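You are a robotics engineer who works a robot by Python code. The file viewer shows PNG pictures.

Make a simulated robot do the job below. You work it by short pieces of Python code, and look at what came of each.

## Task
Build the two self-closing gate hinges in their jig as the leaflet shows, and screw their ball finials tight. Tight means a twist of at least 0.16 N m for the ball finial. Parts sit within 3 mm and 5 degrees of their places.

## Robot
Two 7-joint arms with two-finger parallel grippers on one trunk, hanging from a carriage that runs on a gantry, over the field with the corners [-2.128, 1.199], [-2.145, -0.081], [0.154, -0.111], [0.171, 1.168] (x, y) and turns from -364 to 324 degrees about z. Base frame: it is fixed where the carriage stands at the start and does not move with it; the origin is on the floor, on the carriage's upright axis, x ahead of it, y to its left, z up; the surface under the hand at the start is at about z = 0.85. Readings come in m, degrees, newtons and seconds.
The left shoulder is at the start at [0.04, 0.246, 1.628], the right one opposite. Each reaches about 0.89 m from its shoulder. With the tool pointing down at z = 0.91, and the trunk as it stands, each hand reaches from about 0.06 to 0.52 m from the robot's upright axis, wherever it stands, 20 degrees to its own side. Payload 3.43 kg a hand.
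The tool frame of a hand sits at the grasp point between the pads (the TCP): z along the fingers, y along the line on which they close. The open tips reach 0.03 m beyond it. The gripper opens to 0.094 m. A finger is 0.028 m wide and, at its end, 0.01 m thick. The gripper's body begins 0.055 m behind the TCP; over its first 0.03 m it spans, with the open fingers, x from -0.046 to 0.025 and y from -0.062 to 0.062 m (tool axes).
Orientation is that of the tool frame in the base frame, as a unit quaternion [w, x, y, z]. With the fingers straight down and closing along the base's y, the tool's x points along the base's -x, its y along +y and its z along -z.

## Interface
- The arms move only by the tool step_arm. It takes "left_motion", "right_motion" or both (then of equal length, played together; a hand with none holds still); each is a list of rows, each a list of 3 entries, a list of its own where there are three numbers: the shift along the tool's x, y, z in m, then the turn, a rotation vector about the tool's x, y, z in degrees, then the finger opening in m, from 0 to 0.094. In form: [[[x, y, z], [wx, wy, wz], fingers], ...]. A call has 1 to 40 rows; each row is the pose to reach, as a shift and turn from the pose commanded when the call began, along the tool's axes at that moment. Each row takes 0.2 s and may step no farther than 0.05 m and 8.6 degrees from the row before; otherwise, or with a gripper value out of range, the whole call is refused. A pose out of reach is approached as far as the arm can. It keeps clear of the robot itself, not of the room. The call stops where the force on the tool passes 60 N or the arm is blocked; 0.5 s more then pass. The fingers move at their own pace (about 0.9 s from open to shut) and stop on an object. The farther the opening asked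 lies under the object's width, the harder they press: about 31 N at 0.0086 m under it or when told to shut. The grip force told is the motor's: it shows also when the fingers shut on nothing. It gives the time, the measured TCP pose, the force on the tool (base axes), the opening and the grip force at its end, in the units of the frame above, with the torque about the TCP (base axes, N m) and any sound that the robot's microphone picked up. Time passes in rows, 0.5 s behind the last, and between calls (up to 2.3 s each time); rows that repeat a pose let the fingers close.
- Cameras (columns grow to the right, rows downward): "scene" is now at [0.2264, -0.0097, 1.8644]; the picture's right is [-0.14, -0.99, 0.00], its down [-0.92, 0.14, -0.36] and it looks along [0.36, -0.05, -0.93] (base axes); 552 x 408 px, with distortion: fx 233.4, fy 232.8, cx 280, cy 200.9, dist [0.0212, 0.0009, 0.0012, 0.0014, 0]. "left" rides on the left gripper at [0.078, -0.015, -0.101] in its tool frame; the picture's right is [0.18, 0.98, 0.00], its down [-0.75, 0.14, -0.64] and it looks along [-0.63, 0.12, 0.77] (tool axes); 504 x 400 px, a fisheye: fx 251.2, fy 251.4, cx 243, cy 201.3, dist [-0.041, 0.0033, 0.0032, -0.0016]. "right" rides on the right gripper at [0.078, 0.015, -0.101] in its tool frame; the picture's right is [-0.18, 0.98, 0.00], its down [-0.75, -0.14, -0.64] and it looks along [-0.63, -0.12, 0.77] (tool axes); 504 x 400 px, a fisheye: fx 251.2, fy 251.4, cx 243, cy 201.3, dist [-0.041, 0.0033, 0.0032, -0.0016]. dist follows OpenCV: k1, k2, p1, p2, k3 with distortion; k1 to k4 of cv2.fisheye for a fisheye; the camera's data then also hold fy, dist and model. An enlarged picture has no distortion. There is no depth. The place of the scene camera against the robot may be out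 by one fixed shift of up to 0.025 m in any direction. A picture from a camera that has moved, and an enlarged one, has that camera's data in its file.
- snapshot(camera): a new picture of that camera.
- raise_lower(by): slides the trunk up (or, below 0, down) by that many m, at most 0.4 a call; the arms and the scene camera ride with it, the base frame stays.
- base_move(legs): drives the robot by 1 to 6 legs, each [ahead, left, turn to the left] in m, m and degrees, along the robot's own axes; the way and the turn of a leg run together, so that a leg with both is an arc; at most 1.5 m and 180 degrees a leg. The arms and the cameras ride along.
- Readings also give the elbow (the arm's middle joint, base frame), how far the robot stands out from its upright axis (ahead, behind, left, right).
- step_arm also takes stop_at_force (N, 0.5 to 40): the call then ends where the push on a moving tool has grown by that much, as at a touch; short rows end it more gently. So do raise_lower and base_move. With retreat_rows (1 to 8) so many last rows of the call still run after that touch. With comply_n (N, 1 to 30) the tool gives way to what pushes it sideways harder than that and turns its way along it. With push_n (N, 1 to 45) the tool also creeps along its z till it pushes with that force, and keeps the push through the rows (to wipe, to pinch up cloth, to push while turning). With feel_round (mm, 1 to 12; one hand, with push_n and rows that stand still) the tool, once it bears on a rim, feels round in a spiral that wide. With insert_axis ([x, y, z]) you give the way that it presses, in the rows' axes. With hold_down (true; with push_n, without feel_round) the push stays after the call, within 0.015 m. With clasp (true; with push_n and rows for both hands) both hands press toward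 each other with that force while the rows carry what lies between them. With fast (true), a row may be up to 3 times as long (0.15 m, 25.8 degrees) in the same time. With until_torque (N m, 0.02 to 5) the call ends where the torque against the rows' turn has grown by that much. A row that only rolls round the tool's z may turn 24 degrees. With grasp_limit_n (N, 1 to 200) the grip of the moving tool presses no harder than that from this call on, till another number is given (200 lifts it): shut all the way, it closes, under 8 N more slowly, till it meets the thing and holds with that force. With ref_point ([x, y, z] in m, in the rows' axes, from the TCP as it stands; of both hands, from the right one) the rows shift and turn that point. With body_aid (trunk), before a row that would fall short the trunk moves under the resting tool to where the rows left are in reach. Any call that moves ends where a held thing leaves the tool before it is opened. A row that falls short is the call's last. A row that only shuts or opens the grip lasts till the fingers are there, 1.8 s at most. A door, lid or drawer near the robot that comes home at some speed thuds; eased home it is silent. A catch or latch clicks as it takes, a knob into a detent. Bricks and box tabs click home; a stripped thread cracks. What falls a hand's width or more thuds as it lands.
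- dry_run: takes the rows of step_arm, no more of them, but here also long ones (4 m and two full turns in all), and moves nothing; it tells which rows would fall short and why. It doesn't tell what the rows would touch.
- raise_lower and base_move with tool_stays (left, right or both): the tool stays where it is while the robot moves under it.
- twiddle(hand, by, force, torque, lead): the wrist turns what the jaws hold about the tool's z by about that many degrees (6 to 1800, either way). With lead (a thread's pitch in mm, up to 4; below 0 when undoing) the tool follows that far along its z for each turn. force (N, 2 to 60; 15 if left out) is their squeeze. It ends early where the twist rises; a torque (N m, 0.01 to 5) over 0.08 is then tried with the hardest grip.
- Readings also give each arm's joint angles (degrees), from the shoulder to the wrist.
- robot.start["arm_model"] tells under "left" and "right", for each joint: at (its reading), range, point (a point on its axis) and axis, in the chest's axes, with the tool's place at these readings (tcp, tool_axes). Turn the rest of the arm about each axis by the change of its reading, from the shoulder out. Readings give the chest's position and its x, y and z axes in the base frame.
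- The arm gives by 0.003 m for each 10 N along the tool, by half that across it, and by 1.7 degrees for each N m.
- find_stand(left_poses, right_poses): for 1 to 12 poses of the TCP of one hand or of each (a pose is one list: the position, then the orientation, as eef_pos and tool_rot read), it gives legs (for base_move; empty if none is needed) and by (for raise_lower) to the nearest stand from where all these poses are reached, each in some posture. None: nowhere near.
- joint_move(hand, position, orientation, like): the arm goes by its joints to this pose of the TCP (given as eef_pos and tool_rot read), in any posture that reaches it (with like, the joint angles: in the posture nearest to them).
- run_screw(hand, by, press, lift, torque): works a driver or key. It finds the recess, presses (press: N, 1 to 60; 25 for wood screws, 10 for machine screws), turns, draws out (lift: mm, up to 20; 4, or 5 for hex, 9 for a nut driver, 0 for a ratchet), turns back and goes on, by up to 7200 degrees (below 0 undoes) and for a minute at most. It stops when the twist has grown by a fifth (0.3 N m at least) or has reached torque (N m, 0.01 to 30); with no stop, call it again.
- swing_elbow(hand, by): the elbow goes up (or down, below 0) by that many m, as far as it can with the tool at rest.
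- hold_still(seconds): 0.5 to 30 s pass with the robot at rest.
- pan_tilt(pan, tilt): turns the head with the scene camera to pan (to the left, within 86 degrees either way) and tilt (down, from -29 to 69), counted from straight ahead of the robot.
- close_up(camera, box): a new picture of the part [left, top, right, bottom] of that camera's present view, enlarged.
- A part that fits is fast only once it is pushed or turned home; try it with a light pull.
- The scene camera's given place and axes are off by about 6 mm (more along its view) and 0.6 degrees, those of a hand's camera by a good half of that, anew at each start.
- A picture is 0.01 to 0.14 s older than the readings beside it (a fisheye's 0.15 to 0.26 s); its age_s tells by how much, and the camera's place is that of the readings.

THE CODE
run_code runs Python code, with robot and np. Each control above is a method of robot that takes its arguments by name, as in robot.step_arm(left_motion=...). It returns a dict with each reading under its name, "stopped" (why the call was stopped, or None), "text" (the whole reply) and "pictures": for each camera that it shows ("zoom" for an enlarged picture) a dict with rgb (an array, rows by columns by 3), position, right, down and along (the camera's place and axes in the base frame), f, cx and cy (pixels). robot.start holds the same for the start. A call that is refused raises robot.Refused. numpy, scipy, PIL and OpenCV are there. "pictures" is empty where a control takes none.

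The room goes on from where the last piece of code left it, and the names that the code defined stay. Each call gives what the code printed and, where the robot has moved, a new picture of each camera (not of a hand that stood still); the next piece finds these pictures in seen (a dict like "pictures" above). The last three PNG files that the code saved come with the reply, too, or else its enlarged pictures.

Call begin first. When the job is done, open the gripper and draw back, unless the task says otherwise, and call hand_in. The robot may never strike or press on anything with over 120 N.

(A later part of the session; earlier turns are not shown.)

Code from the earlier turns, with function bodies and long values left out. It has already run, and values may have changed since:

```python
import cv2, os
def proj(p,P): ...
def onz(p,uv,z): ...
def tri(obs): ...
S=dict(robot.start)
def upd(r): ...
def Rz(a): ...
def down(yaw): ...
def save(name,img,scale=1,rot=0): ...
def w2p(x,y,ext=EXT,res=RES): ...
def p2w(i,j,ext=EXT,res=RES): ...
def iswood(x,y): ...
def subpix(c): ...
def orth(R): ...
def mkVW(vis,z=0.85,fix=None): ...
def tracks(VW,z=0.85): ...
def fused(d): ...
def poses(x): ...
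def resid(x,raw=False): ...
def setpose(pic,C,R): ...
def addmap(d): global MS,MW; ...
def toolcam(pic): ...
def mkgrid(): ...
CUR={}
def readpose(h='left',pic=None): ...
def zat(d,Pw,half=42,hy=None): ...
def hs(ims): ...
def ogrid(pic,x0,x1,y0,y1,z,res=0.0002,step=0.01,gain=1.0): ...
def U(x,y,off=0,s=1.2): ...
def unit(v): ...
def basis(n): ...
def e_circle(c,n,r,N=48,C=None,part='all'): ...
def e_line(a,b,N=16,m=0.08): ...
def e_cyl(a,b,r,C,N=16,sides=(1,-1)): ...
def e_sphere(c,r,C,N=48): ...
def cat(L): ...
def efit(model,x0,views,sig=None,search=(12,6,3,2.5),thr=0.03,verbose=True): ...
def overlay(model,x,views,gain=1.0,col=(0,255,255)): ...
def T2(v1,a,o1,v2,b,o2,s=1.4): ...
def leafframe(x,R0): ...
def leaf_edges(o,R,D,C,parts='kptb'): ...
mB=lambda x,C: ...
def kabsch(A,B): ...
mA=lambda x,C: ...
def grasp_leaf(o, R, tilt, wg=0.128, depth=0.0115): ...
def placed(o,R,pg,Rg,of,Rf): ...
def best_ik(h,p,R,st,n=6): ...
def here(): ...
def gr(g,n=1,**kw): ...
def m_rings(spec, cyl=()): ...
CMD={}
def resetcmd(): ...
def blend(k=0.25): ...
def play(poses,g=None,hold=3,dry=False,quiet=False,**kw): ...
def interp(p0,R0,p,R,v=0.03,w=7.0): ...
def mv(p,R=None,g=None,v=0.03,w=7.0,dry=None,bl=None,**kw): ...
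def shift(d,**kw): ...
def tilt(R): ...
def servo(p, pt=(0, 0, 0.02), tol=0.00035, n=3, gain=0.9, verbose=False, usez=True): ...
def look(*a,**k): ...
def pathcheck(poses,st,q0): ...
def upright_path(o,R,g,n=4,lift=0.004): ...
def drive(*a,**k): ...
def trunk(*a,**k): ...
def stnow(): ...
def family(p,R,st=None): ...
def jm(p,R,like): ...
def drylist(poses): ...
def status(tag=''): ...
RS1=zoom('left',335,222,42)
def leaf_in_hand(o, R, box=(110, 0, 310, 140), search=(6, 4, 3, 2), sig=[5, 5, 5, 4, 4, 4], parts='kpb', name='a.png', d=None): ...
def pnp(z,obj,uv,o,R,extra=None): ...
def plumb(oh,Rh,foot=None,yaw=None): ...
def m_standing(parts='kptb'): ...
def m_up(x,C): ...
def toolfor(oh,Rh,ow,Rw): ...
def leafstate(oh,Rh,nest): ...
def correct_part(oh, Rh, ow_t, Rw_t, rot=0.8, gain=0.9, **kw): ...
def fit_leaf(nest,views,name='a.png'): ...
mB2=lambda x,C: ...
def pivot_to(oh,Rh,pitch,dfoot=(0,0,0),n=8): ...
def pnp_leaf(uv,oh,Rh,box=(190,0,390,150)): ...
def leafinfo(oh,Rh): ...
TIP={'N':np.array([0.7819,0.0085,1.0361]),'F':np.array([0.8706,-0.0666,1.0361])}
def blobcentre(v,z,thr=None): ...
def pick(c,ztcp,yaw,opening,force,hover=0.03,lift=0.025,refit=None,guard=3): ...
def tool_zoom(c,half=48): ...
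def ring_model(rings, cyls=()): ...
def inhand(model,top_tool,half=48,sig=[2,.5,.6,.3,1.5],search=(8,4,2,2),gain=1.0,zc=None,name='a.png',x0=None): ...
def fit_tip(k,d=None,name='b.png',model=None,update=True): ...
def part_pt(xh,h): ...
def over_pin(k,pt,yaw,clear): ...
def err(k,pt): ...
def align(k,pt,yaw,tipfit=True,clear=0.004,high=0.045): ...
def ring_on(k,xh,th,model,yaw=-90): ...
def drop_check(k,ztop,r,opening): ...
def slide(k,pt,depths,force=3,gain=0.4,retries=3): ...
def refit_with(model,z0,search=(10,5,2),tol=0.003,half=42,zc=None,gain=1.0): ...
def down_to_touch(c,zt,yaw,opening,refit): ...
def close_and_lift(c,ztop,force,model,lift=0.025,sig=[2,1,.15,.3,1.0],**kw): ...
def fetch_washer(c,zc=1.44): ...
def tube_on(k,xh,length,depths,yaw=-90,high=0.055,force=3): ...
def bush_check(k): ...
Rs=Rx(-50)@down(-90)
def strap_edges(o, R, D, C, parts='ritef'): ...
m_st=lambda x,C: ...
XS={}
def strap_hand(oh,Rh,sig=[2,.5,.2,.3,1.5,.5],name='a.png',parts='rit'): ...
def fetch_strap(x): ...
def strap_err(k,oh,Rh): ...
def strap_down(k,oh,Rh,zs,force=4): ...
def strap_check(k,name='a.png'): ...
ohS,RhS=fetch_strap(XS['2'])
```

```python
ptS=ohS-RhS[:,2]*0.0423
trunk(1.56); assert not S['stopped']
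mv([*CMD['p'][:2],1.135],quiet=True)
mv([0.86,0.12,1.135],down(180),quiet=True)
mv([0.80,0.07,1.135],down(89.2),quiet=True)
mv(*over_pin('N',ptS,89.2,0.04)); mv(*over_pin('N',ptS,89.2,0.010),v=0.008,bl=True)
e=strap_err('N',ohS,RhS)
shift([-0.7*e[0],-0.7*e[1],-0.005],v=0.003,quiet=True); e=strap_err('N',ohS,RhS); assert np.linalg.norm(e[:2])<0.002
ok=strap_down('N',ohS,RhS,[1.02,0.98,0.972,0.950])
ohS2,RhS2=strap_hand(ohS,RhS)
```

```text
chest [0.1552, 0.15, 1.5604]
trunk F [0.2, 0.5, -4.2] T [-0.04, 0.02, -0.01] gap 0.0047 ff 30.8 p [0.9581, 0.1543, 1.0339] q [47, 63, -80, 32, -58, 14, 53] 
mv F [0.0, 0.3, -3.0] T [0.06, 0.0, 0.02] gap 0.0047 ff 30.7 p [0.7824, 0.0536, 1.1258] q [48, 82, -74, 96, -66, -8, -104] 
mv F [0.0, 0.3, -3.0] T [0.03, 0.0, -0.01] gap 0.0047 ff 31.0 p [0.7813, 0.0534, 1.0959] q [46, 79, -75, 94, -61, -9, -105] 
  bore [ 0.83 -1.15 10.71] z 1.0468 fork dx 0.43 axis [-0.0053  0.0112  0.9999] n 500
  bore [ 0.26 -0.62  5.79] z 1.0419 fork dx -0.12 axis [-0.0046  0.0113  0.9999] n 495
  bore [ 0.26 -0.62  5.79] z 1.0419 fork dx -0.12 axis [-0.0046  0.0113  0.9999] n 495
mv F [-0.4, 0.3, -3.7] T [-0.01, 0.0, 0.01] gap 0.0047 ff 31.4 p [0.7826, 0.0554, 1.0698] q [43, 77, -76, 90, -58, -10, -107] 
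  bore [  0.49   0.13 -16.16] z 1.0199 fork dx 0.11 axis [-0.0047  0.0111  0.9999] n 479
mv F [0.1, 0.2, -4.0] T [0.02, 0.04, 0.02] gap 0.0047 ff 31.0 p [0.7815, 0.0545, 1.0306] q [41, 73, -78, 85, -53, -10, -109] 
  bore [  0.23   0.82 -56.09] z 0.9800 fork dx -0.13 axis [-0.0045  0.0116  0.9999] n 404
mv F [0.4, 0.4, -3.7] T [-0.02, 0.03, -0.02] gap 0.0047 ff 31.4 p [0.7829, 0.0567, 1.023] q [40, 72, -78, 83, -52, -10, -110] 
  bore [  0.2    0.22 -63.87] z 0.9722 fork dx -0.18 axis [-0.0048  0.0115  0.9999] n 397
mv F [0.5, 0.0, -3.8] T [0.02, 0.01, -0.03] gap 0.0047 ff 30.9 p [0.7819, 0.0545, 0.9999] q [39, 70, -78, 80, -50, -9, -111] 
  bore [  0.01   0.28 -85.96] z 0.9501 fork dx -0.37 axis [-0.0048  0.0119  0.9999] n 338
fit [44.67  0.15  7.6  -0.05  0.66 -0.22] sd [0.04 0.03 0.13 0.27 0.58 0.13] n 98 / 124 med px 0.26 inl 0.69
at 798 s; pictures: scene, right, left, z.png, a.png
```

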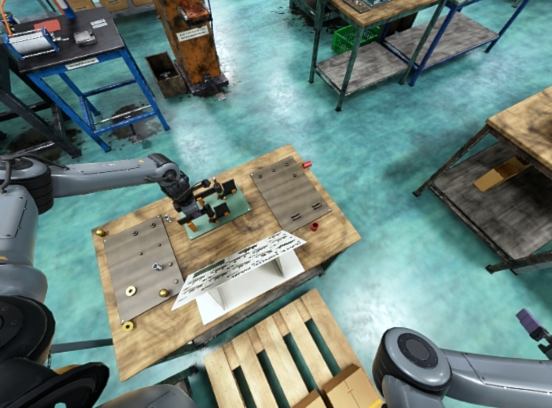

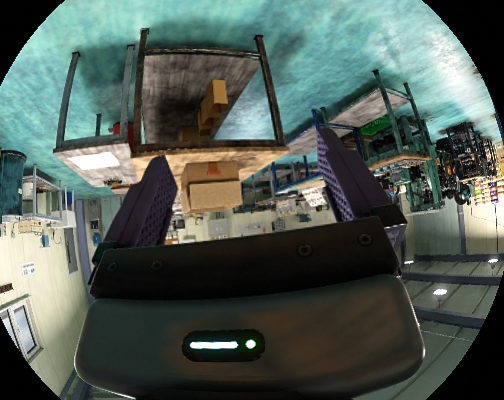

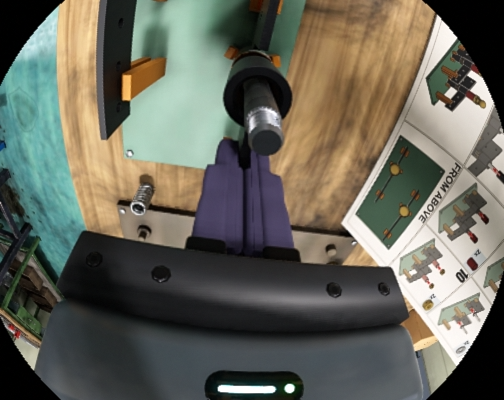

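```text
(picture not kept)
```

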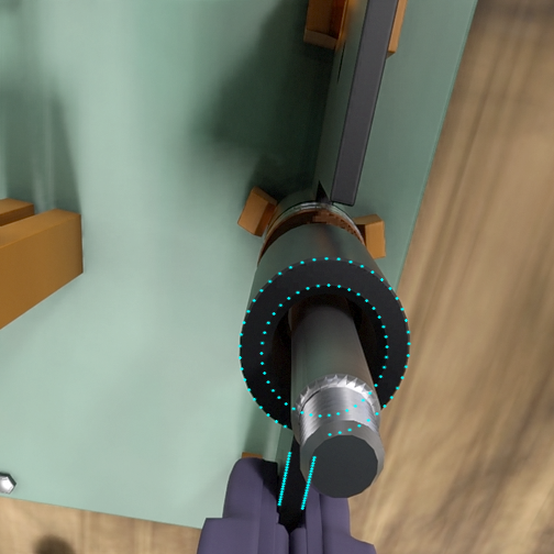

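```python
ok=strap_down('N',ohS,RhS,[0.937,0.921],force=5)
assert abs(CUR['p'][2]-0.976)<0.003
gr(0.02,n=3)
shift([0,0,0.03],v=0.006,quiet=True); shift([0,0,1.11-CMD['p'][2]],v=0.012,quiet=True)
mv([0.80,0.13,1.12],down(180),g=0.094,quiet=True)
mv([0.83,0.20,1.11],down(-90),quiet=True)
mv([0.83,0.21,1.08],Rs,quiet=True); mv([0.83,0.20,1.03],Rs); ds=look()
def side_pics(zc,half,marks,rad=0.0147,name='a.png',scale=1.5):
    ims=[]
    for k in'NF':
        v=zat(CUR,[*TIP[k][:2],zc],half); im=(255*(v['rgb']/255.)**(1/1.5)).astype(np.uint8)
        for zz in marks:
            Pp,_=e_circle(np.array([*TIP[k][:2],zz]),[0,0,1],rad,16,CUR['position'],'near')
            for u in proj(v,Pp): cv2.circle(im,(int(round(u[0]*16)),int(round(u[1]*16))),10,(0,255,255),-1,cv2.LINE_AA,4)
        ims.append(np.rot90(im,2))
    save(name,hs(ims),scale)
side_pics(0.95,42,(0.9083,0.9250,0.9673))
```

```text
bore [  0.01   0.28 -85.96] z 0.9501 fork dx -0.37 axis [-0.0048  0.0119  0.9999] n 338
mv F [0.6, -0.9, -3.0] T [0.02, 0.0, 0.03] gap 0.0047 ff 31.0 p [0.7815, 0.0556, 0.9872] q [38, 68, -79, 77, -49, -9, -112] 
  bore [ -0.33  -0.05 -98.64] z 0.9375 fork dx -0.68 axis [-0.0045  0.0119  0.9999] n 296
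mv F [0.7, -0.1, -1.5] T [0.0, 0.02, -0.02] gap 0.0047 ff 31.0 p [0.7812, 0.0546, 0.977] q [38, 67, -79, 75, -48, -9, -113] STOP stopped in row 7 (left hand): the force on the tool changed by as much as was asked; the comman
  bore [   0.42   -0.05 -109.14] z 0.9270 fork dx 0.05 axis [-0.0048  0.0123  0.9999] n 256
grip F [0.3, 0.6, 0.6] T [0.02, -0.03, -0.01] gap 0.0192 ff 0.0 p [0.7824, 0.0551, 0.9775] q [38, 66, -79, 75, -48, -9, -113] 
mv F [0.1, -0.6, -0.8] T [-0.05, 0.0, -0.01] gap 0.0941 ff 0.1 p [0.8306, 0.2014, 1.0303] q [23, 76, -122, 58, 62, 23, 95] 
look n 281 med 0.13 corr [ 0.09 -2.    0.28 -0.09  0.03 -0.06] sig [0.05 0.03 0.04] p [0.8307 0.1994 1.0304] z [-0.0038 -0.7651 -0.6439] yaw -90.15
at 818 s; pictures: scene, left, z.png, a.png
```

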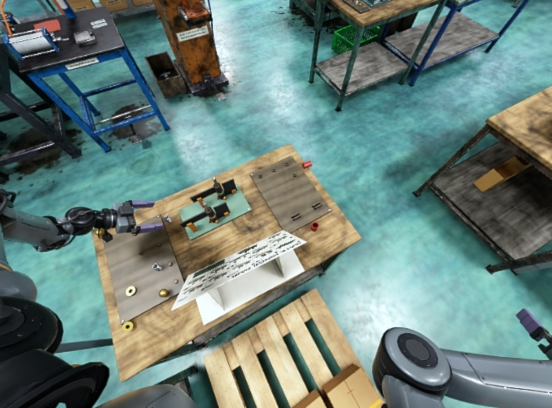

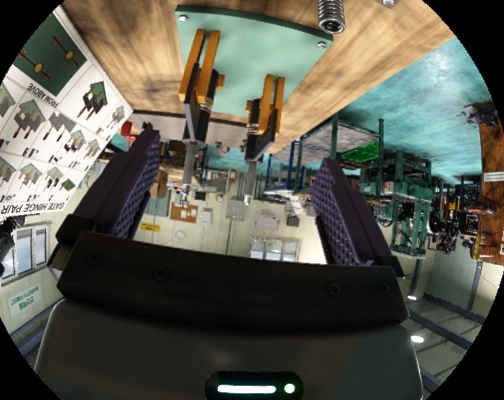

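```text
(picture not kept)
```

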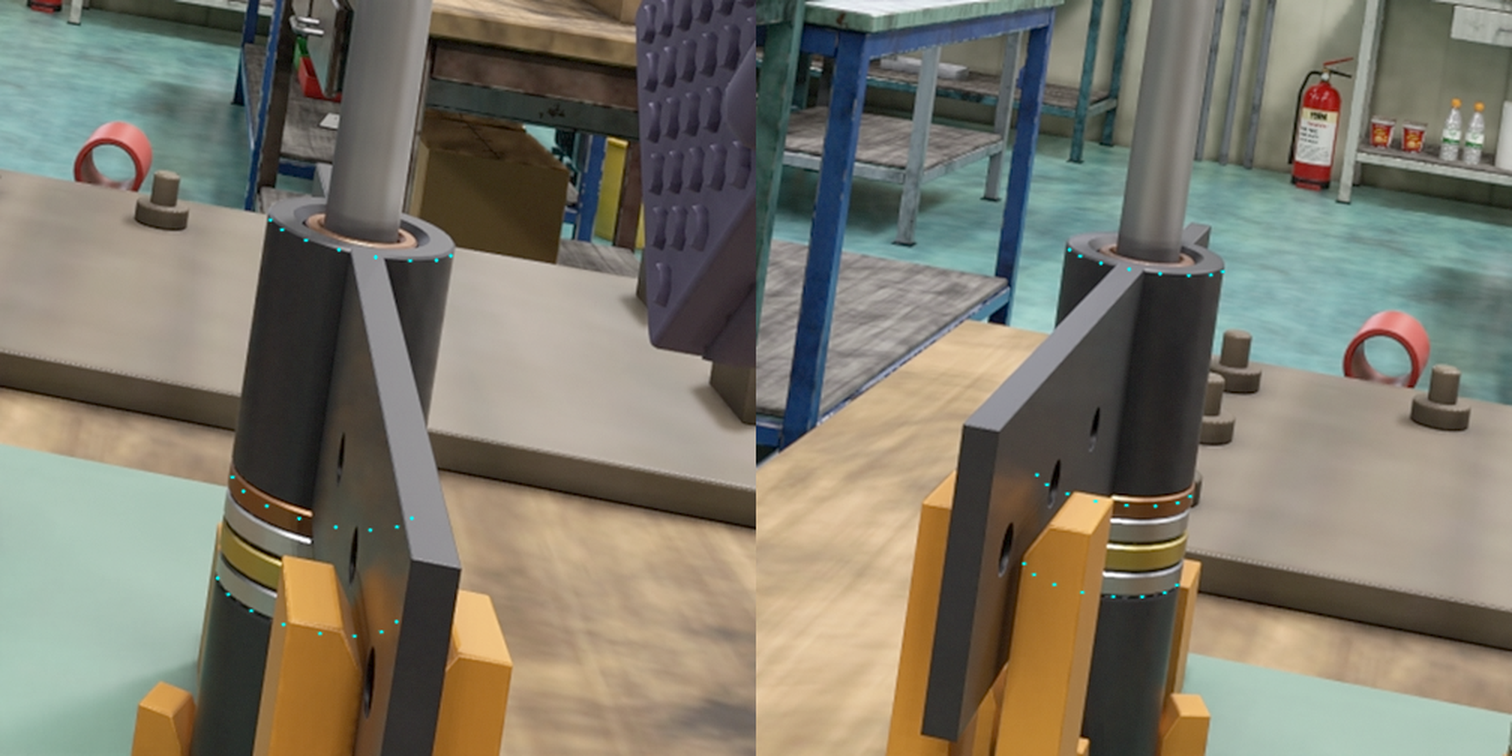

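```python
SPside=zat(ds,[0.884,0.19,0.875],42)
mv([0.83,0.22,1.08],Rs,quiet=True); mv([0.86,0.21,1.05],down(-90),g=0.036,quiet=True)
mv([0.884,0.19,0.985],down(-90),bl=True); f1=look(); Sp1a=zat(f1,[0.884,0.19,0.878],42)
mv([0.884,0.19,0.985],down(180),quiet=True); f2=look(); Sp1b=zat(f2,[0.884,0.19,0.878],42)
mv([0.80,0.26,1.03],down(180),quiet=True); mv([0.695,0.275,1.0],down(180)); f3=look(); Sp2b=zat(f3,[0.695,0.275,0.888],42); COLv=[zat(f3,[0.66,0.388,0.872],42)]; FINv=[zat(f3,[0.59,0.283,0.885],42)]
mv([0.695,0.275,1.0],down(-90),quiet=True); f4=look(); Sp2a=zat(f4,[0.695,0.275,0.888],42); FINv.append(zat(f4,[0.59,0.283,0.885],50))
save('a.png',np.vstack([hs([Sp1a['rgb'],Sp1b['rgb'],SPside['rgb']]),hs([Sp2a['rgb'],Sp2b['rgb'],FINv[1]['rgb']])]),1.0)
```

```text
mv F [0.8, 0.3, -0.2] T [-0.02, 0.04, -0.02] gap 0.0359 ff 0.0 p [0.8844, 0.192, 0.9864] q [40, 74, -94, 61, -38, 11, 57] 
look n 229 med 0.07 corr [-0.25  0.36 -0.03  0.02  0.    0.01] sig [0.05 0.05 0.06] p [0.8843 0.1912 0.9858] z [-0.0022  0.0017 -1.    ] yaw -90.19
look n 226 med 0.08 corr [-0.19 -1.21  0.03 -0.   -0.04 -0.05] sig [0.05 0.03 0.04] p [0.8841 0.1896 0.9855] z [ 0.0022  0.0031 -1.    ] yaw 179.86
mv F [0.1, -0.8, 0.2] T [0.0, 0.0, -0.01] gap 0.0359 ff 0.2 p [0.6945, 0.2741, 0.9991] q [38, 92, -112, 104, -16, -12, -22] 
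look n 231 med 0.11 corr [ 1.5  -1.97  0.68 -0.08  0.01  0.03] sig [0.11 0.04 0.09] p [0.6971 0.2727 0.9994] z [ 0.0015  0.0026 -1.    ] yaw -179.96
look n 93 med 0.13 corr [ 0.29 -0.72 -0.13  0.01 -0.08 -0.  ] sig [0.15 0.11 0.16] p [0.6967 0.2753 1.0005] z [-0.0006 -0.0057 -1.    ] yaw -89.84
at 832 s; pictures: scene, left, z.png, a.png
```

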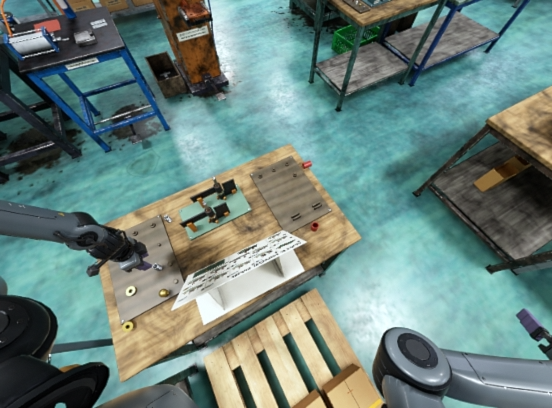

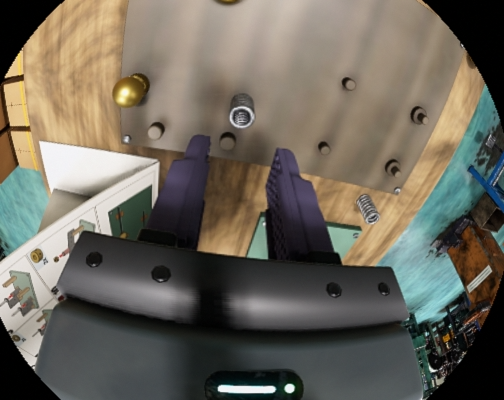

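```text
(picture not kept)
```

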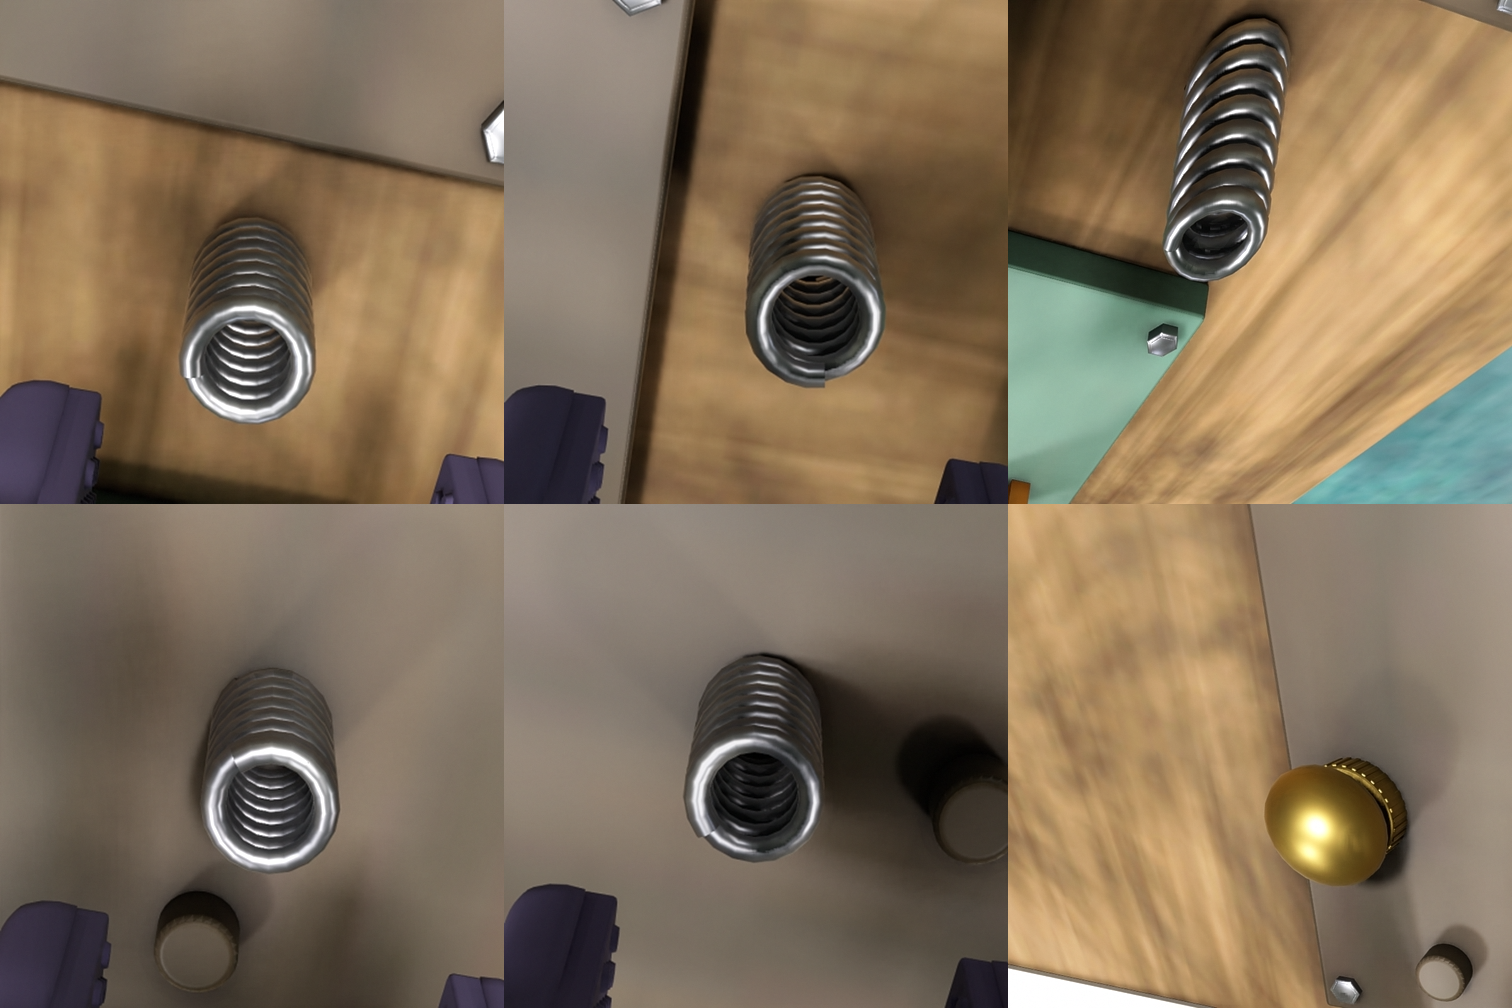

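```python
s1,r1=tri([(Sp1a,(247,363)),(Sp1b,(311,325))]); s2,r2=tri([(Sp2a,(271,304)),(Sp2b,(250,295))]); print(s1,r1,s2,r2)
m_sp=m_rings([lambda x:(0,x[3]+0.15,'far'),lambda x:(x[4],x[3]+0.1,'near')],[lambda x:(x[4]+2,-1,x[3])])
XP=[efit(m_sp,[*s1*1e3,9.5,-37],[Sp1a,Sp1b,SPside],search=(8,4,3,2)),efit(m_sp,[*s2*1e3,9.5,-37],[Sp2a,Sp2b],search=(8,4,3,2))]
save('a.png',hs([overlay(m_sp,XP[0],[Sp1a,Sp1b]),overlay(m_sp,XP[1],[Sp2a,Sp2b])]),0.8)
```

```text
[0.8839 0.1816 0.8919] [0.33 0.33] [0.6974 0.2761 0.9027] [0.28 0.28]
fit [884.14 182.58 892.35   9.59 -33.99] sd [0.02 0.02 0.06 0.02 0.09] n 174 / 204 med px 0.69 inl 0.64
fit [697.29 275.95 897.57  10.82 -30.5 ] sd [0.02 0.02 0.09 0.02 0.2 ] n 134 / 136 med px 0.54 inl 0.71
at 832 s; pictures: a.png
```

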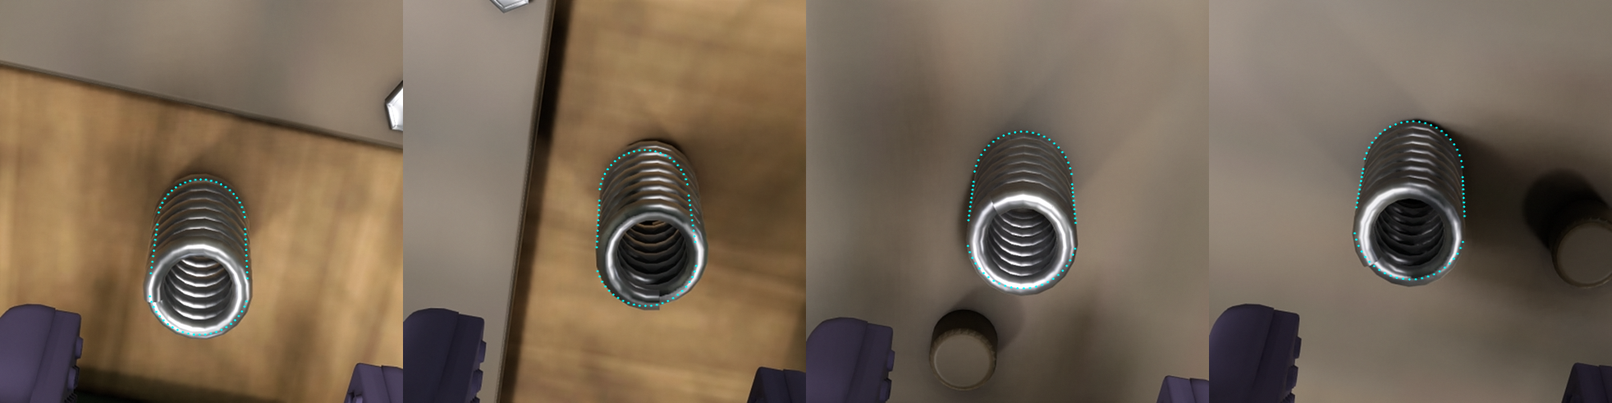

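```python
XP=[efit(m_sp,[*s1*1e3,10.8,-38],[Sp1a,Sp1b,SPside],search=(4,3,2)),efit(m_sp,[*s2*1e3,10.8,-38],[Sp2a,Sp2b],search=(4,3,2))]
save('b.png',hs([overlay(m_sp,XP[0],[Sp1a,Sp1b]),overlay(m_sp,XP[1],[Sp2a,Sp2b])]),0.7)
Rsp=XP[0][3]; Lsp=XP[0][4]
m_spf=m_rings([lambda x:(0,Rsp+0.15,'far'),lambda x:(Lsp,Rsp+0.1,'near')],[lambda x:(Lsp+2,-1,Rsp)])
M_SPR=ring_model([(0,Rsp+0.15,'far',0.5),(-Lsp,Rsp+0.1,'near',0.9)],[(24,-Lsp-2,Rsp)])
def fetch_spring(x,yaw=-90):
    zt=x[2]*1e-3
    mv([x[0]*1e-3,x[1]*1e-3,1.03],down(yaw),g=0.036,quiet=True)
    G=pick(x[:2]*1e-3,zt+0.012,yaw,0.036,12,hover=0.045,refit=refit_with(m_spf,zt,search=(6,3,2),zc=zt-0.015))
    tt=G['R'].T@(np.array([*G['c'],zt])-G['p']); tt[1]=0.0003; print(tt*1e3,G['gap'])
    return inhand(M_SPR,tt,sig=[1,.2,.2,.3,1.5],zc=tt+[0,0,0.018],gain=1.2,search=(5,3,2))
xh=fetch_spring(XP[0]); os.remove('c.png')
```

```text
fit [884.41 181.94 890.91  10.31 -36.87] sd [0.02 0.02 0.07 0.02 0.09] n 169 / 204 med px 0.70 inl 0.69
fit [697.33 275.92 901.    10.83 -34.84] sd [0.02 0.02 0.09 0.02 0.2 ] n 126 / 136 med px 0.33 inl 0.76
fit [884.51 181.96 890.88] sd [0.03 0.04 0.05] n 51 / 68 med px 0.91 inl 0.59
  err [-0.26  1.11 -0.66] z [-0.0019  0.0011 -1.    ] n 198
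  err [ 0.13 -0.24  0.27] z [-0.0011  0.0011 -1.    ] n 198
  err [ 0.33 -0.84 -0.3 ] z [-0.0016  0.0011 -1.    ] n 163
  err [-0.05  0.62 -0.37] z [-0.0016  0.0012 -1.    ] n 164
  err [0.26 0.94 0.86] z [-0.0022  0.0009 -1.    ] n 162
grip F [1.0, 0.4, 0.4] T [0.0, -0.05, 0.0] gap 0.02 ff 12.1 p [0.8835, 0.1839, 0.9024] q [36, 56, -102, 36, -28, 22, 61] 
look n 165 med 0.06 corr [-0.08 -1.6   1.51 -0.13  0.01 -0.08] sig [0.03 0.04 0.05] p [0.884  0.1824 0.903 ] z [-0.0016  0.0011 -1.    ] yaw -90.03
mv F [-0.6, -0.7, 0.2] T [0.0, 0.01, 0.01] gap 0.02 ff 11.6 p [0.8834, 0.1828, 0.9274] q [39, 63, -101, 46, -30, 18, 60] 
[-0.4568  0.3    12.1075] 0.02
fit [-0.2   0.78 12.03  0.3  -1.  ] sd [0.18 0.09 0.19 0.16 0.19] n 57 / 65 med px 0.41 inl 0.81
at 847 s; pictures: scene, left, b.png, z.png, a.png
```

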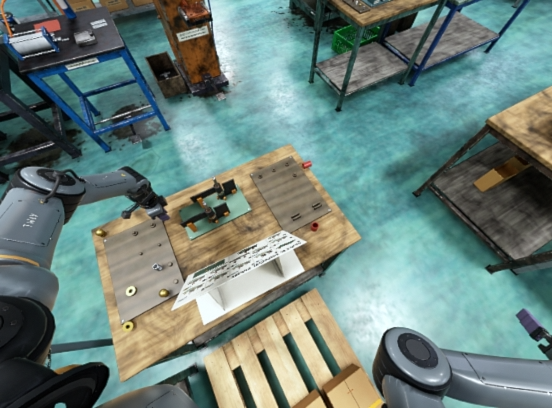

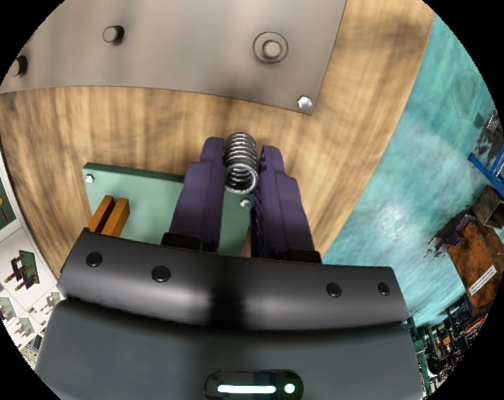

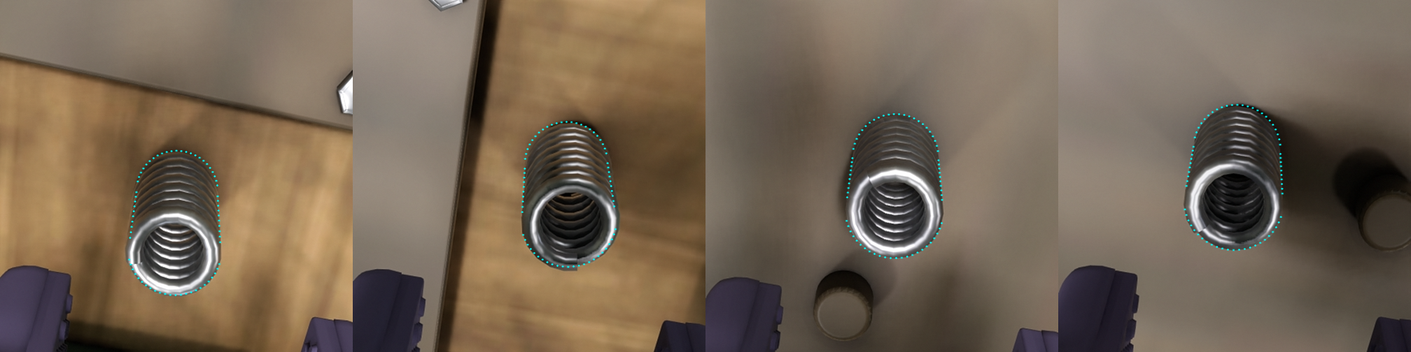

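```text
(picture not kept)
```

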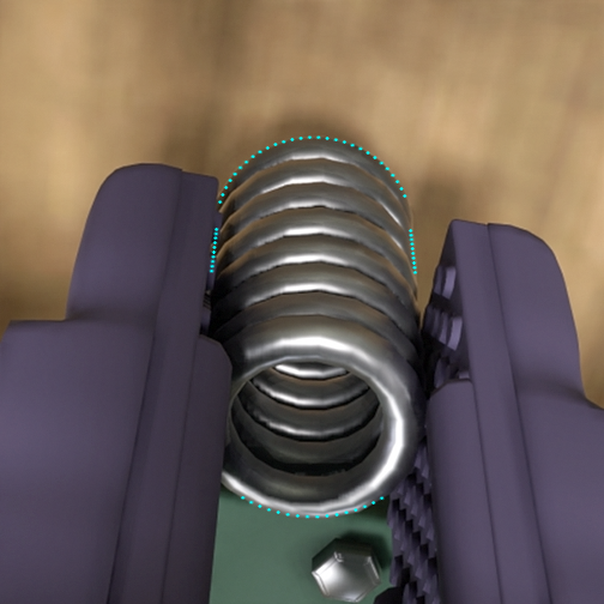

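```python
def seat(k,pt,depth,force=3,extra=0.004):
    e=err(k,pt); shift([-0.4*e[0],-0.4*e[1],-(depth+extra)-e[2]],v=0.0015,stop_at_force=force); e=err(k,pt); print('seat z',TIP[k][2]+e[2]); return e
xh=np.array([-0.5,0.35,12.1,0,0])
ok,pt=tube_on('F',xh,39.2,[0.008,0.020,0.045,0.063],high=0.05); assert ok
e=seat('F',pt,0.069)
z=tool_zoom(np.array(xh[:3])*1e-3+[0,0,0.025],48); save('a.png',z['rgb'])
```

```text
fit [ 870.72  -66.67 1036.09] sd [0.02 0.03 0.05] n 48 / 48 med px 0.26 inl 1.00
tip shift [ 0.14 -0.07 -0.01]
  part-tip [-0.11  0.06 14.58] n 399
  part-tip [-0.29  0.11 10.02] n 404
  part-tip [-0.27  0.48  4.46] n 388
  part-tip [-0.27  0.48  4.46] n 388
  part-tip [ 0.44  0.52 -7.85] n 370
  part-tip [ -0.28  -0.29 -19.73] n 361
  part-tip [  0.19   0.18 -44.43] n 319
  part-tip [ -0.29  -0.23 -64.51] n 288
slid F [0.6, -0.2, 0.1] T [0.01, 0.0, 0.02] gap 0.02 ff 11.8 p [0.8693, -0.0664, 1.0224] q [60, 44, -91, 33, -60, 6, 56] 
  part-tip [ -0.29  -0.23 -64.51] n 288
mv F [-0.8, -0.3, 0.8] T [0.01, 0.02, -0.02] gap 0.02 ff 11.4 p [0.8693, -0.0652, 1.0208] q [60, 44, -91, 32, -60, 7, 55] STOP stopped in row 5 (left hand): the force on the tool changed by as much as was asked; the comman
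  part-tip [ -0.22  -0.26 -66.89] n 287
seat z 0.9692085962376323
at 865 s; pictures: scene, left, b.png, z.png, a.png
```

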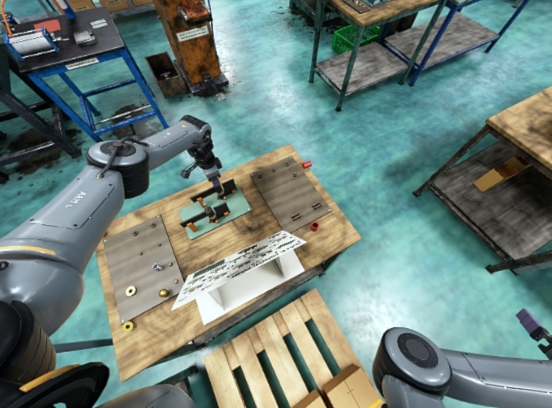

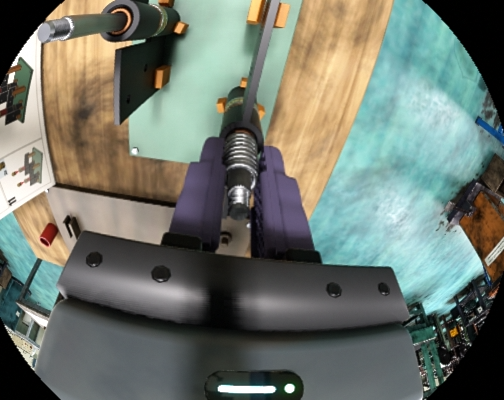

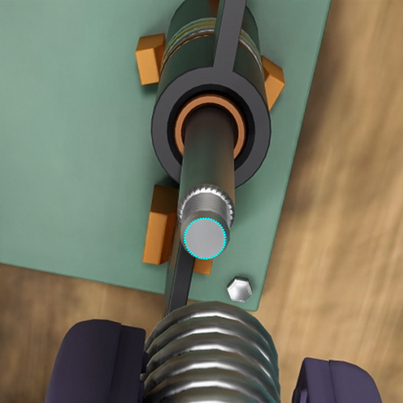

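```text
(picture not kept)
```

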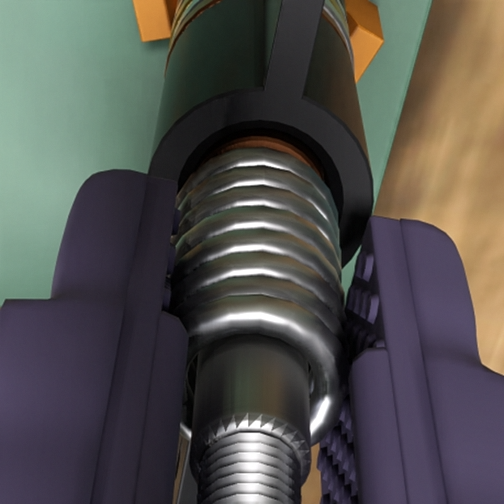

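```python
gr(0.034,n=3); shift([0,0,1.10-CMD['p'][2]],v=0.012,quiet=True)
d=look(); zc=zat(d,[*TIP['F'][:2],0.99],42)
mv([0.78,0.15,1.11],down(-90),quiet=True)
mv([0.70,0.275,1.10],down(-90),quiet=True)
x2=XP[1].copy(); x2[2]=902.7
xh=fetch_spring(x2); os.remove('c.png'); save('b.png',zc['rgb'])
```

```text
grip F [-0.8, 0.3, 0.1] T [0.01, 0.0, -0.03] gap 0.0337 ff 0.0 p [0.8693, -0.0652, 1.0208] q [60, 44, -91, 32, -60, 7, 55] 
look n 437 med 0.12 corr [-0.5   0.22  0.98 -0.09  0.01  0.07] sig [0.04 0.04 0.03] p [ 0.8697 -0.0667  1.1001] z [-0.0021  0.0014 -1.    ] yaw -90.05
fit [697.74 276.08 902.71] sd [0.03 0.04 0.05] n 51 / 68 med px 0.74 inl 0.57
  err [-0.72  1.85  1.26] z [ 0.0049 -0.0031 -1.    ] n 55
  err [0.8  0.25 0.26] z [ 0.0057 -0.0036 -1.    ] n 54
  err [ 0.15 -0.53 -0.54] z [ 0.0058 -0.005  -1.    ] n 28
  err [ 0.26 -0.39  0.38] z [ 0.0055 -0.0051 -1.    ] n 28
  err [ 0.25 -0.35  0.42] z [ 0.0056 -0.005  -1.    ] n 28
grip F [-0.5, -0.3, 0.4] T [-0.03, -0.03, 0.0] gap 0.0212 ff 11.9 p [0.6949, 0.276, 0.9148] q [31, 77, -114, 88, -7, -9, 71] 
look n 10 med 0.18 corr [ 0.8  -0.89  0.26 -0.05 -0.03 -0.05] sig [0.17 0.25 0.21] p [0.697  0.275  0.9157] z [ 0.006 -0.004 -1.   ] yaw -89.97
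mv F [0.4, 0.1, -0.4] T [0.0, -0.02, -0.01] gap 0.0212 ff 11.2 p [0.695, 0.2761, 0.9393] q [33, 81, -113, 93, -9, -10, 70] 
[ 1.1415  0.3    12.9642] 0.0212
fit [ 1.84  0.02 13.07 -0.46 -1.37] sd [0.16 0.09 0.19 0.17 0.18] n 53 / 65 med px 0.76 inl 0.62
at 886 s; pictures: scene, left, z.png, a.png, b.png
```

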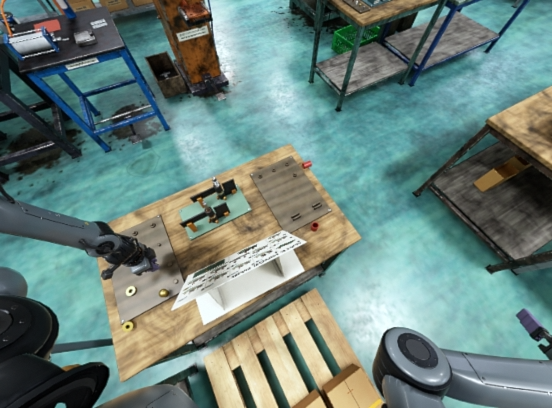

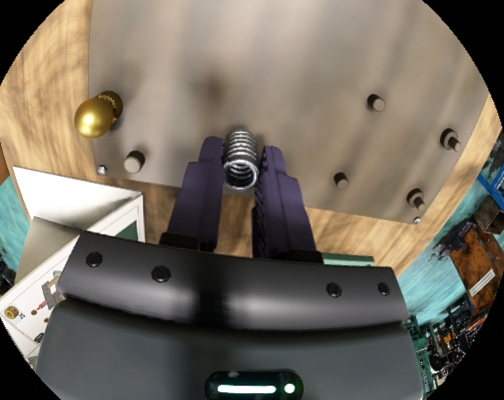

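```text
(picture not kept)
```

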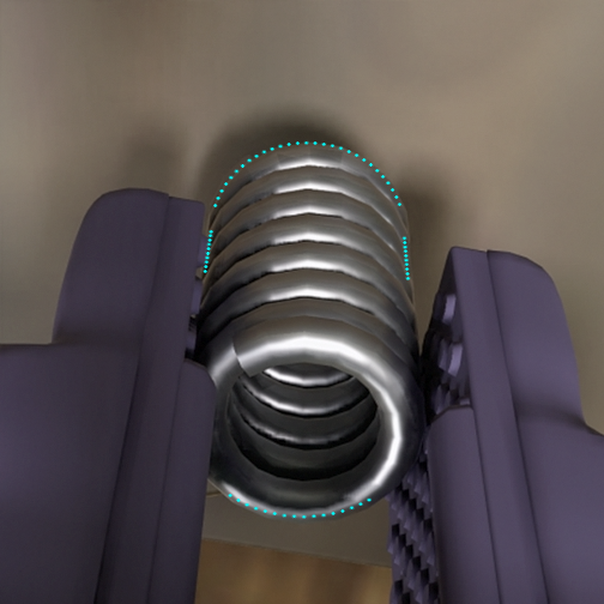

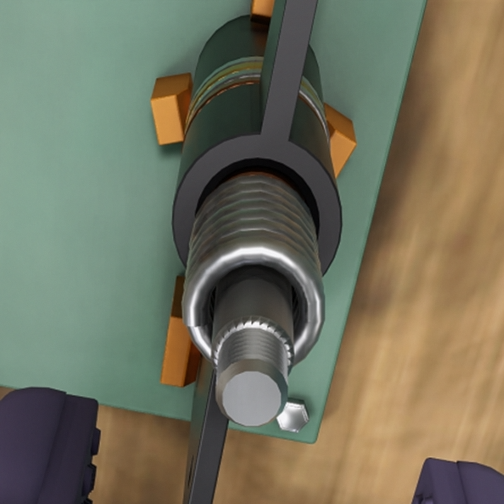

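```python
xh=np.array([1.1,0.35,13.0,0,0])
ok,pt=tube_on('N',xh,39.2,[0.008,0.020,0.045,0.063],high=0.05); assert ok
e=seat('N',pt,0.069); assert e[2]<-0.065
gr(0.034,n=3); shift([0,0,1.10-CMD['p'][2]],v=0.012,quiet=True)
d=look(); zc=zat(d,[*TIP['N'][:2],0.99],42); save('b.png',zc['rgb'])
```

```text
fit [ 781.88    8.47 1036.09] sd [0.02 0.03 0.05] n 48 / 48 med px 0.28 inl 1.00
tip shift [-0.07  0.08 -0.01]
  part-tip [ 1.56  0.45 13.57] n 553
  part-tip [-0.14  0.16  9.15] n 544
  part-tip [-0.08 -0.31  4.69] n 543
  part-tip [-0.08 -0.31  4.69] n 543
  part-tip [-0.32 -0.04 -8.07] n 515
  part-tip [ -0.08  -0.27 -20.71] n 495
  part-tip [  0.03   0.13 -45.04] n 449
  part-tip [ -0.32  -0.3  -62.24] n 415
slid F [0.5, -0.6, -0.4] T [0.02, 0.02, 0.0] gap 0.0212 ff 11.9 p [0.78, 0.0074, 1.0261] q [49, 66, -84, 79, -56, -9, 73] 
  part-tip [ -0.32  -0.3  -62.24] n 415
mv F [0.2, 1.0, 1.5] T [0.01, 0.01, -0.03] gap 0.0212 ff 12.1 p [0.7807, 0.0076, 1.0211] q [49, 66, -84, 78, -56, -9, 73] STOP stopped in row 5 (left hand): the force on the tool changed by as much as was asked; the comman
  part-tip [  0.08  -0.39 -66.74] n 398
seat z 0.9693629754276885
grip F [0.5, 0.2, -0.2] T [0.0, 0.01, 0.02] gap 0.0344 ff 0.0 p [0.78, 0.0091, 1.0205] q [49, 66, -84, 78, -55, -9, 73] 
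look n 491 med 0.12 corr [ 0.03 -0.13  0.41 -0.04 -0.16 -0.12] sig [0.06 0.06 0.02] p [0.781  0.0073 1.1009] z [-0.0004 -0.0019 -1.    ] yaw -90.02
at 907 s; pictures: scene, left, z.png, b.png
```

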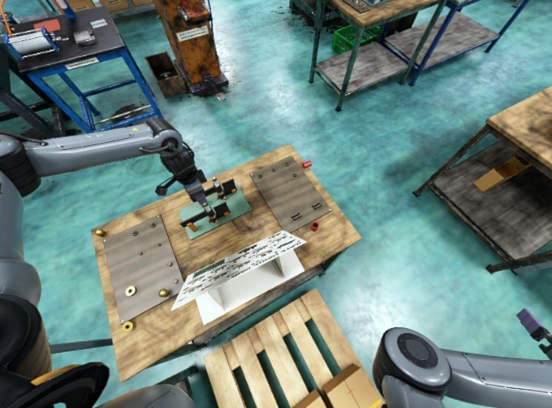

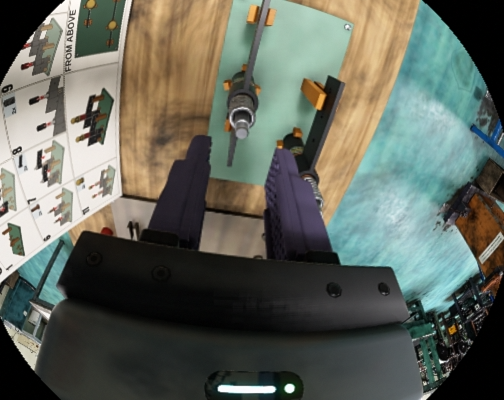

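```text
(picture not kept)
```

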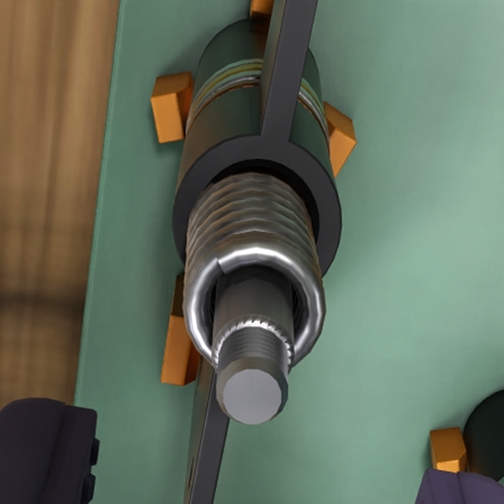

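```python
mv([0.78,0.03,1.14],down(-90),g=0.046,quiet=True)
drive(0.152,-0.098,-88); assert not S['stopped']
mv([0.80,-0.45,1.12],down(-90),quiet=True)
trunk(1.44); assert not S['stopped']
g1=look(); L2a=zat(g1,[0.825,-0.50,0.866],42)
mv([0.815,-0.48,0.99],down(180),quiet=True); g2=look(); L2b=zat(g2,[0.825,-0.50,0.866],42)
mv([0.65,-0.40,1.02],down(180),quiet=True); mv([0.54,-0.36,1.0],down(180)); g3=look(); L1b=zat(g3,[0.533,-0.353,0.875],42)
save('a.png',hs([L2a['rgb'],L2b['rgb'],L1b['rgb']]))
```

```text
stand [0.1478, -0.0956, -88.2] [0.145, -0.0943, 1.5568]
drive F [0.5, -0.1, -0.4] T [-0.02, -0.02, -0.02] gap 0.0462 ff 0.1 p [0.6692, -0.4524, 1.1411] q [55, 80, -77, 97, -69, -8, 79] 
chest [0.1448, -0.0937, 1.4403]
trunk F [-0.1, -0.7, 0.1] T [0.0, 0.0, -0.01] gap 0.0462 ff 0.1 p [0.7992, -0.4473, 1.0061] q [54, 78, -77, 70, -66, 1, 80] 
look n 112 med 0.09 corr [-0.59  1.41  0.78 -0.05 -0.02 -0.01] sig [0.11 0.09 0.06] p [ 0.7998 -0.4466  1.0056] z [ 0.0013  0.0014 -1.    ] yaw -90.07
look n 212 med 0.09 corr [-0.57  0.76  0.8   0.03  0.06 -0.01] sig [0.08 0.05 0.08] p [ 0.8152 -0.4811  0.9895] z [-0.0022  0.0011 -1.    ] yaw 179.84
mv F [-0.3, 0.7, -0.3] T [-0.02, 0.03, 0.02] gap 0.0462 ff 0.0 p [0.5381, -0.362, 1.0011] q [52, 81, -86, 123, -63, -23, 35] 
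look n 236 med 0.11 corr [ 0.74  1.38  0.08  0.03 -0.1   0.03] sig [0.11 0.06 0.05] p [ 0.5399 -0.3604  1.0007] z [ 0.0022 -0.0025 -1.    ] yaw -179.98
at 922 s; pictures: scene, right, left, z.png, a.png
```

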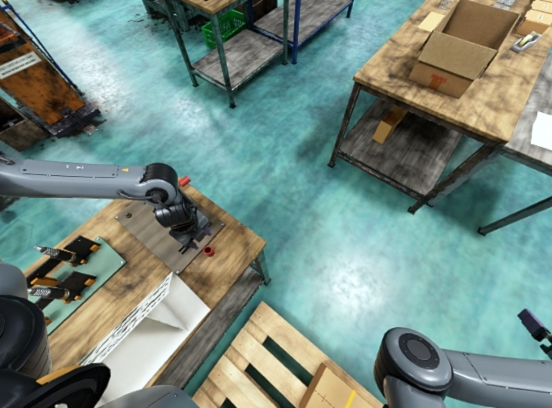

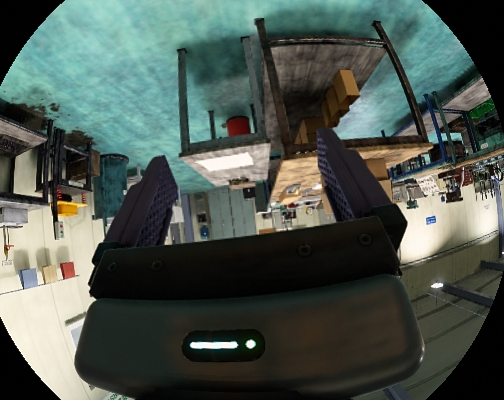

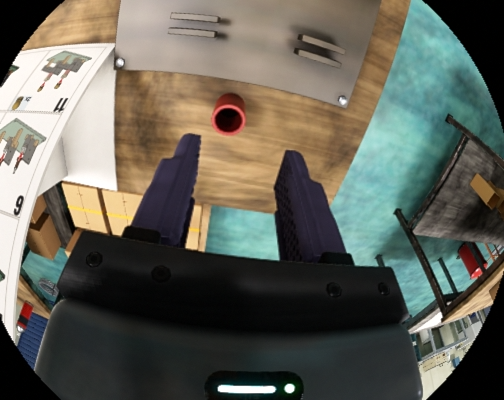

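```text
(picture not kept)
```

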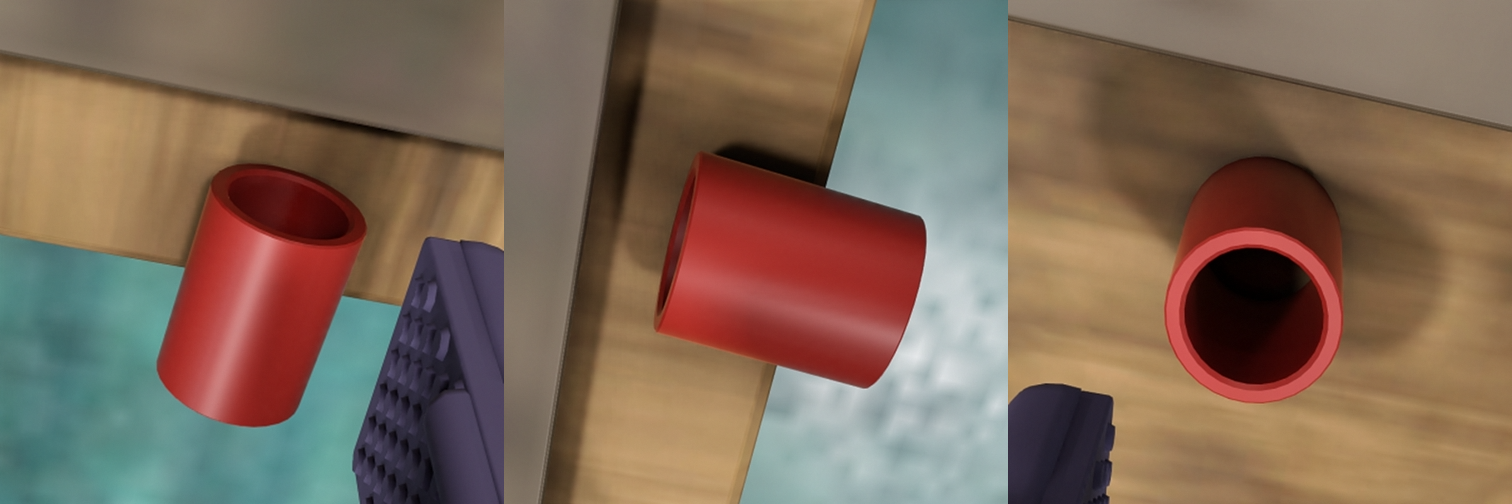

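```python
mv([0.54,-0.36,1.0],down(120),quiet=True); g4=look(); L1a=zat(g4,[0.533,-0.353,0.875],42)
c1=onz(L1b,(1254-1008,315),0.8935); print(c1)
m_sl=m_rings([lambda x:(0,x[3],'all'),lambda x:(0,x[4],'all'),lambda x:(x[5],x[3]+0.3,'near')],[lambda x:(x[5]+1,-1,x[3]+0.3)])
XL1=efit(m_sl,[*c1*1e3,14.7,12.1,-42],[L1a,L1b],search=(8,4,2,2))
def m_ly(x,C):
    c=np.array(x[:3])*1e-3; a=Rz(x[3])@np.array([0,1.,0]); h=x[5]*5e-4; r=x[4]*1e-3
    return cat([e_cyl(c-a*h,c+a*h,r,C,14),e_circle(c-a*(h-0.0003),a,r,32,C,'near'),e_circle(c+a*(h-0.0003),a,r,32,C,'near')])
cl,rr=tri([(L2a,(263,296)),(L2b,(790-504,268))]); print(cl,rr)
XL2=efit(m_ly,[*cl*1e3,0,15,42],[L2a,L2b,RS1],search=(14,7,3,2))
save('a.png',np.vstack([overlay(m_sl,XL1,[L1a,L1b,L1b]),overlay(m_ly,XL2,[L2a,L2b,RS1])]),0.8)
```

```text
look n 294 med 0.11 corr [ 0.23  0.91  0.01  0.03 -0.04 -0.12] sig [0.07 0.05 0.05] p [ 0.5404 -0.3605  0.9994] z [ 0.001   0.0006 -1.    ] yaw 120.00
[ 0.5336 -0.3512  0.8935]
fit [ 532.23 -351.14  891.73   14.61   11.54  -39.28] sd [0.02 0.02 0.06 0.02 0.01 0.15] n 275 / 280 med px 0.46 inl 0.82
[ 0.829  -0.5063  0.8652] [0.41 0.41]
fit [ 827.9  -505.59  865.95   -4.16   14.86   41.07] sd [0.02 0.02 0.04 0.07 0.02 0.03] n 163 / 180 med px 0.38 inl 0.84
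at 924 s; pictures: scene, left, z.png, a.png
```

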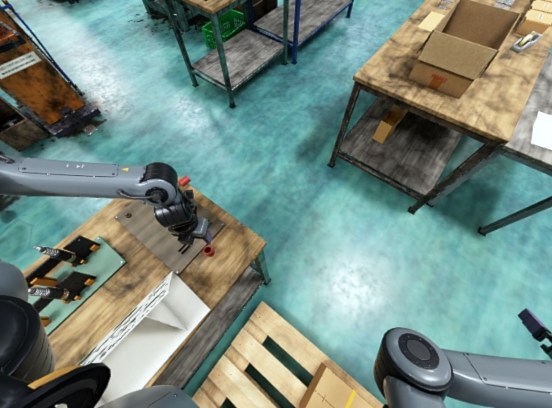

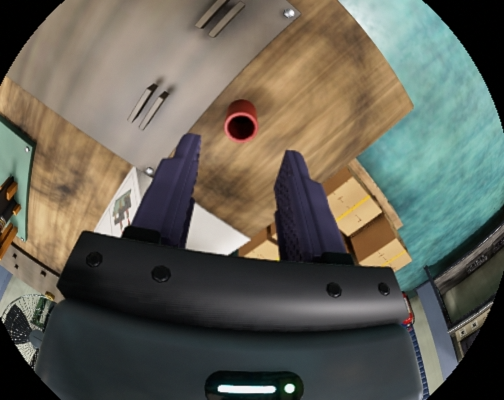

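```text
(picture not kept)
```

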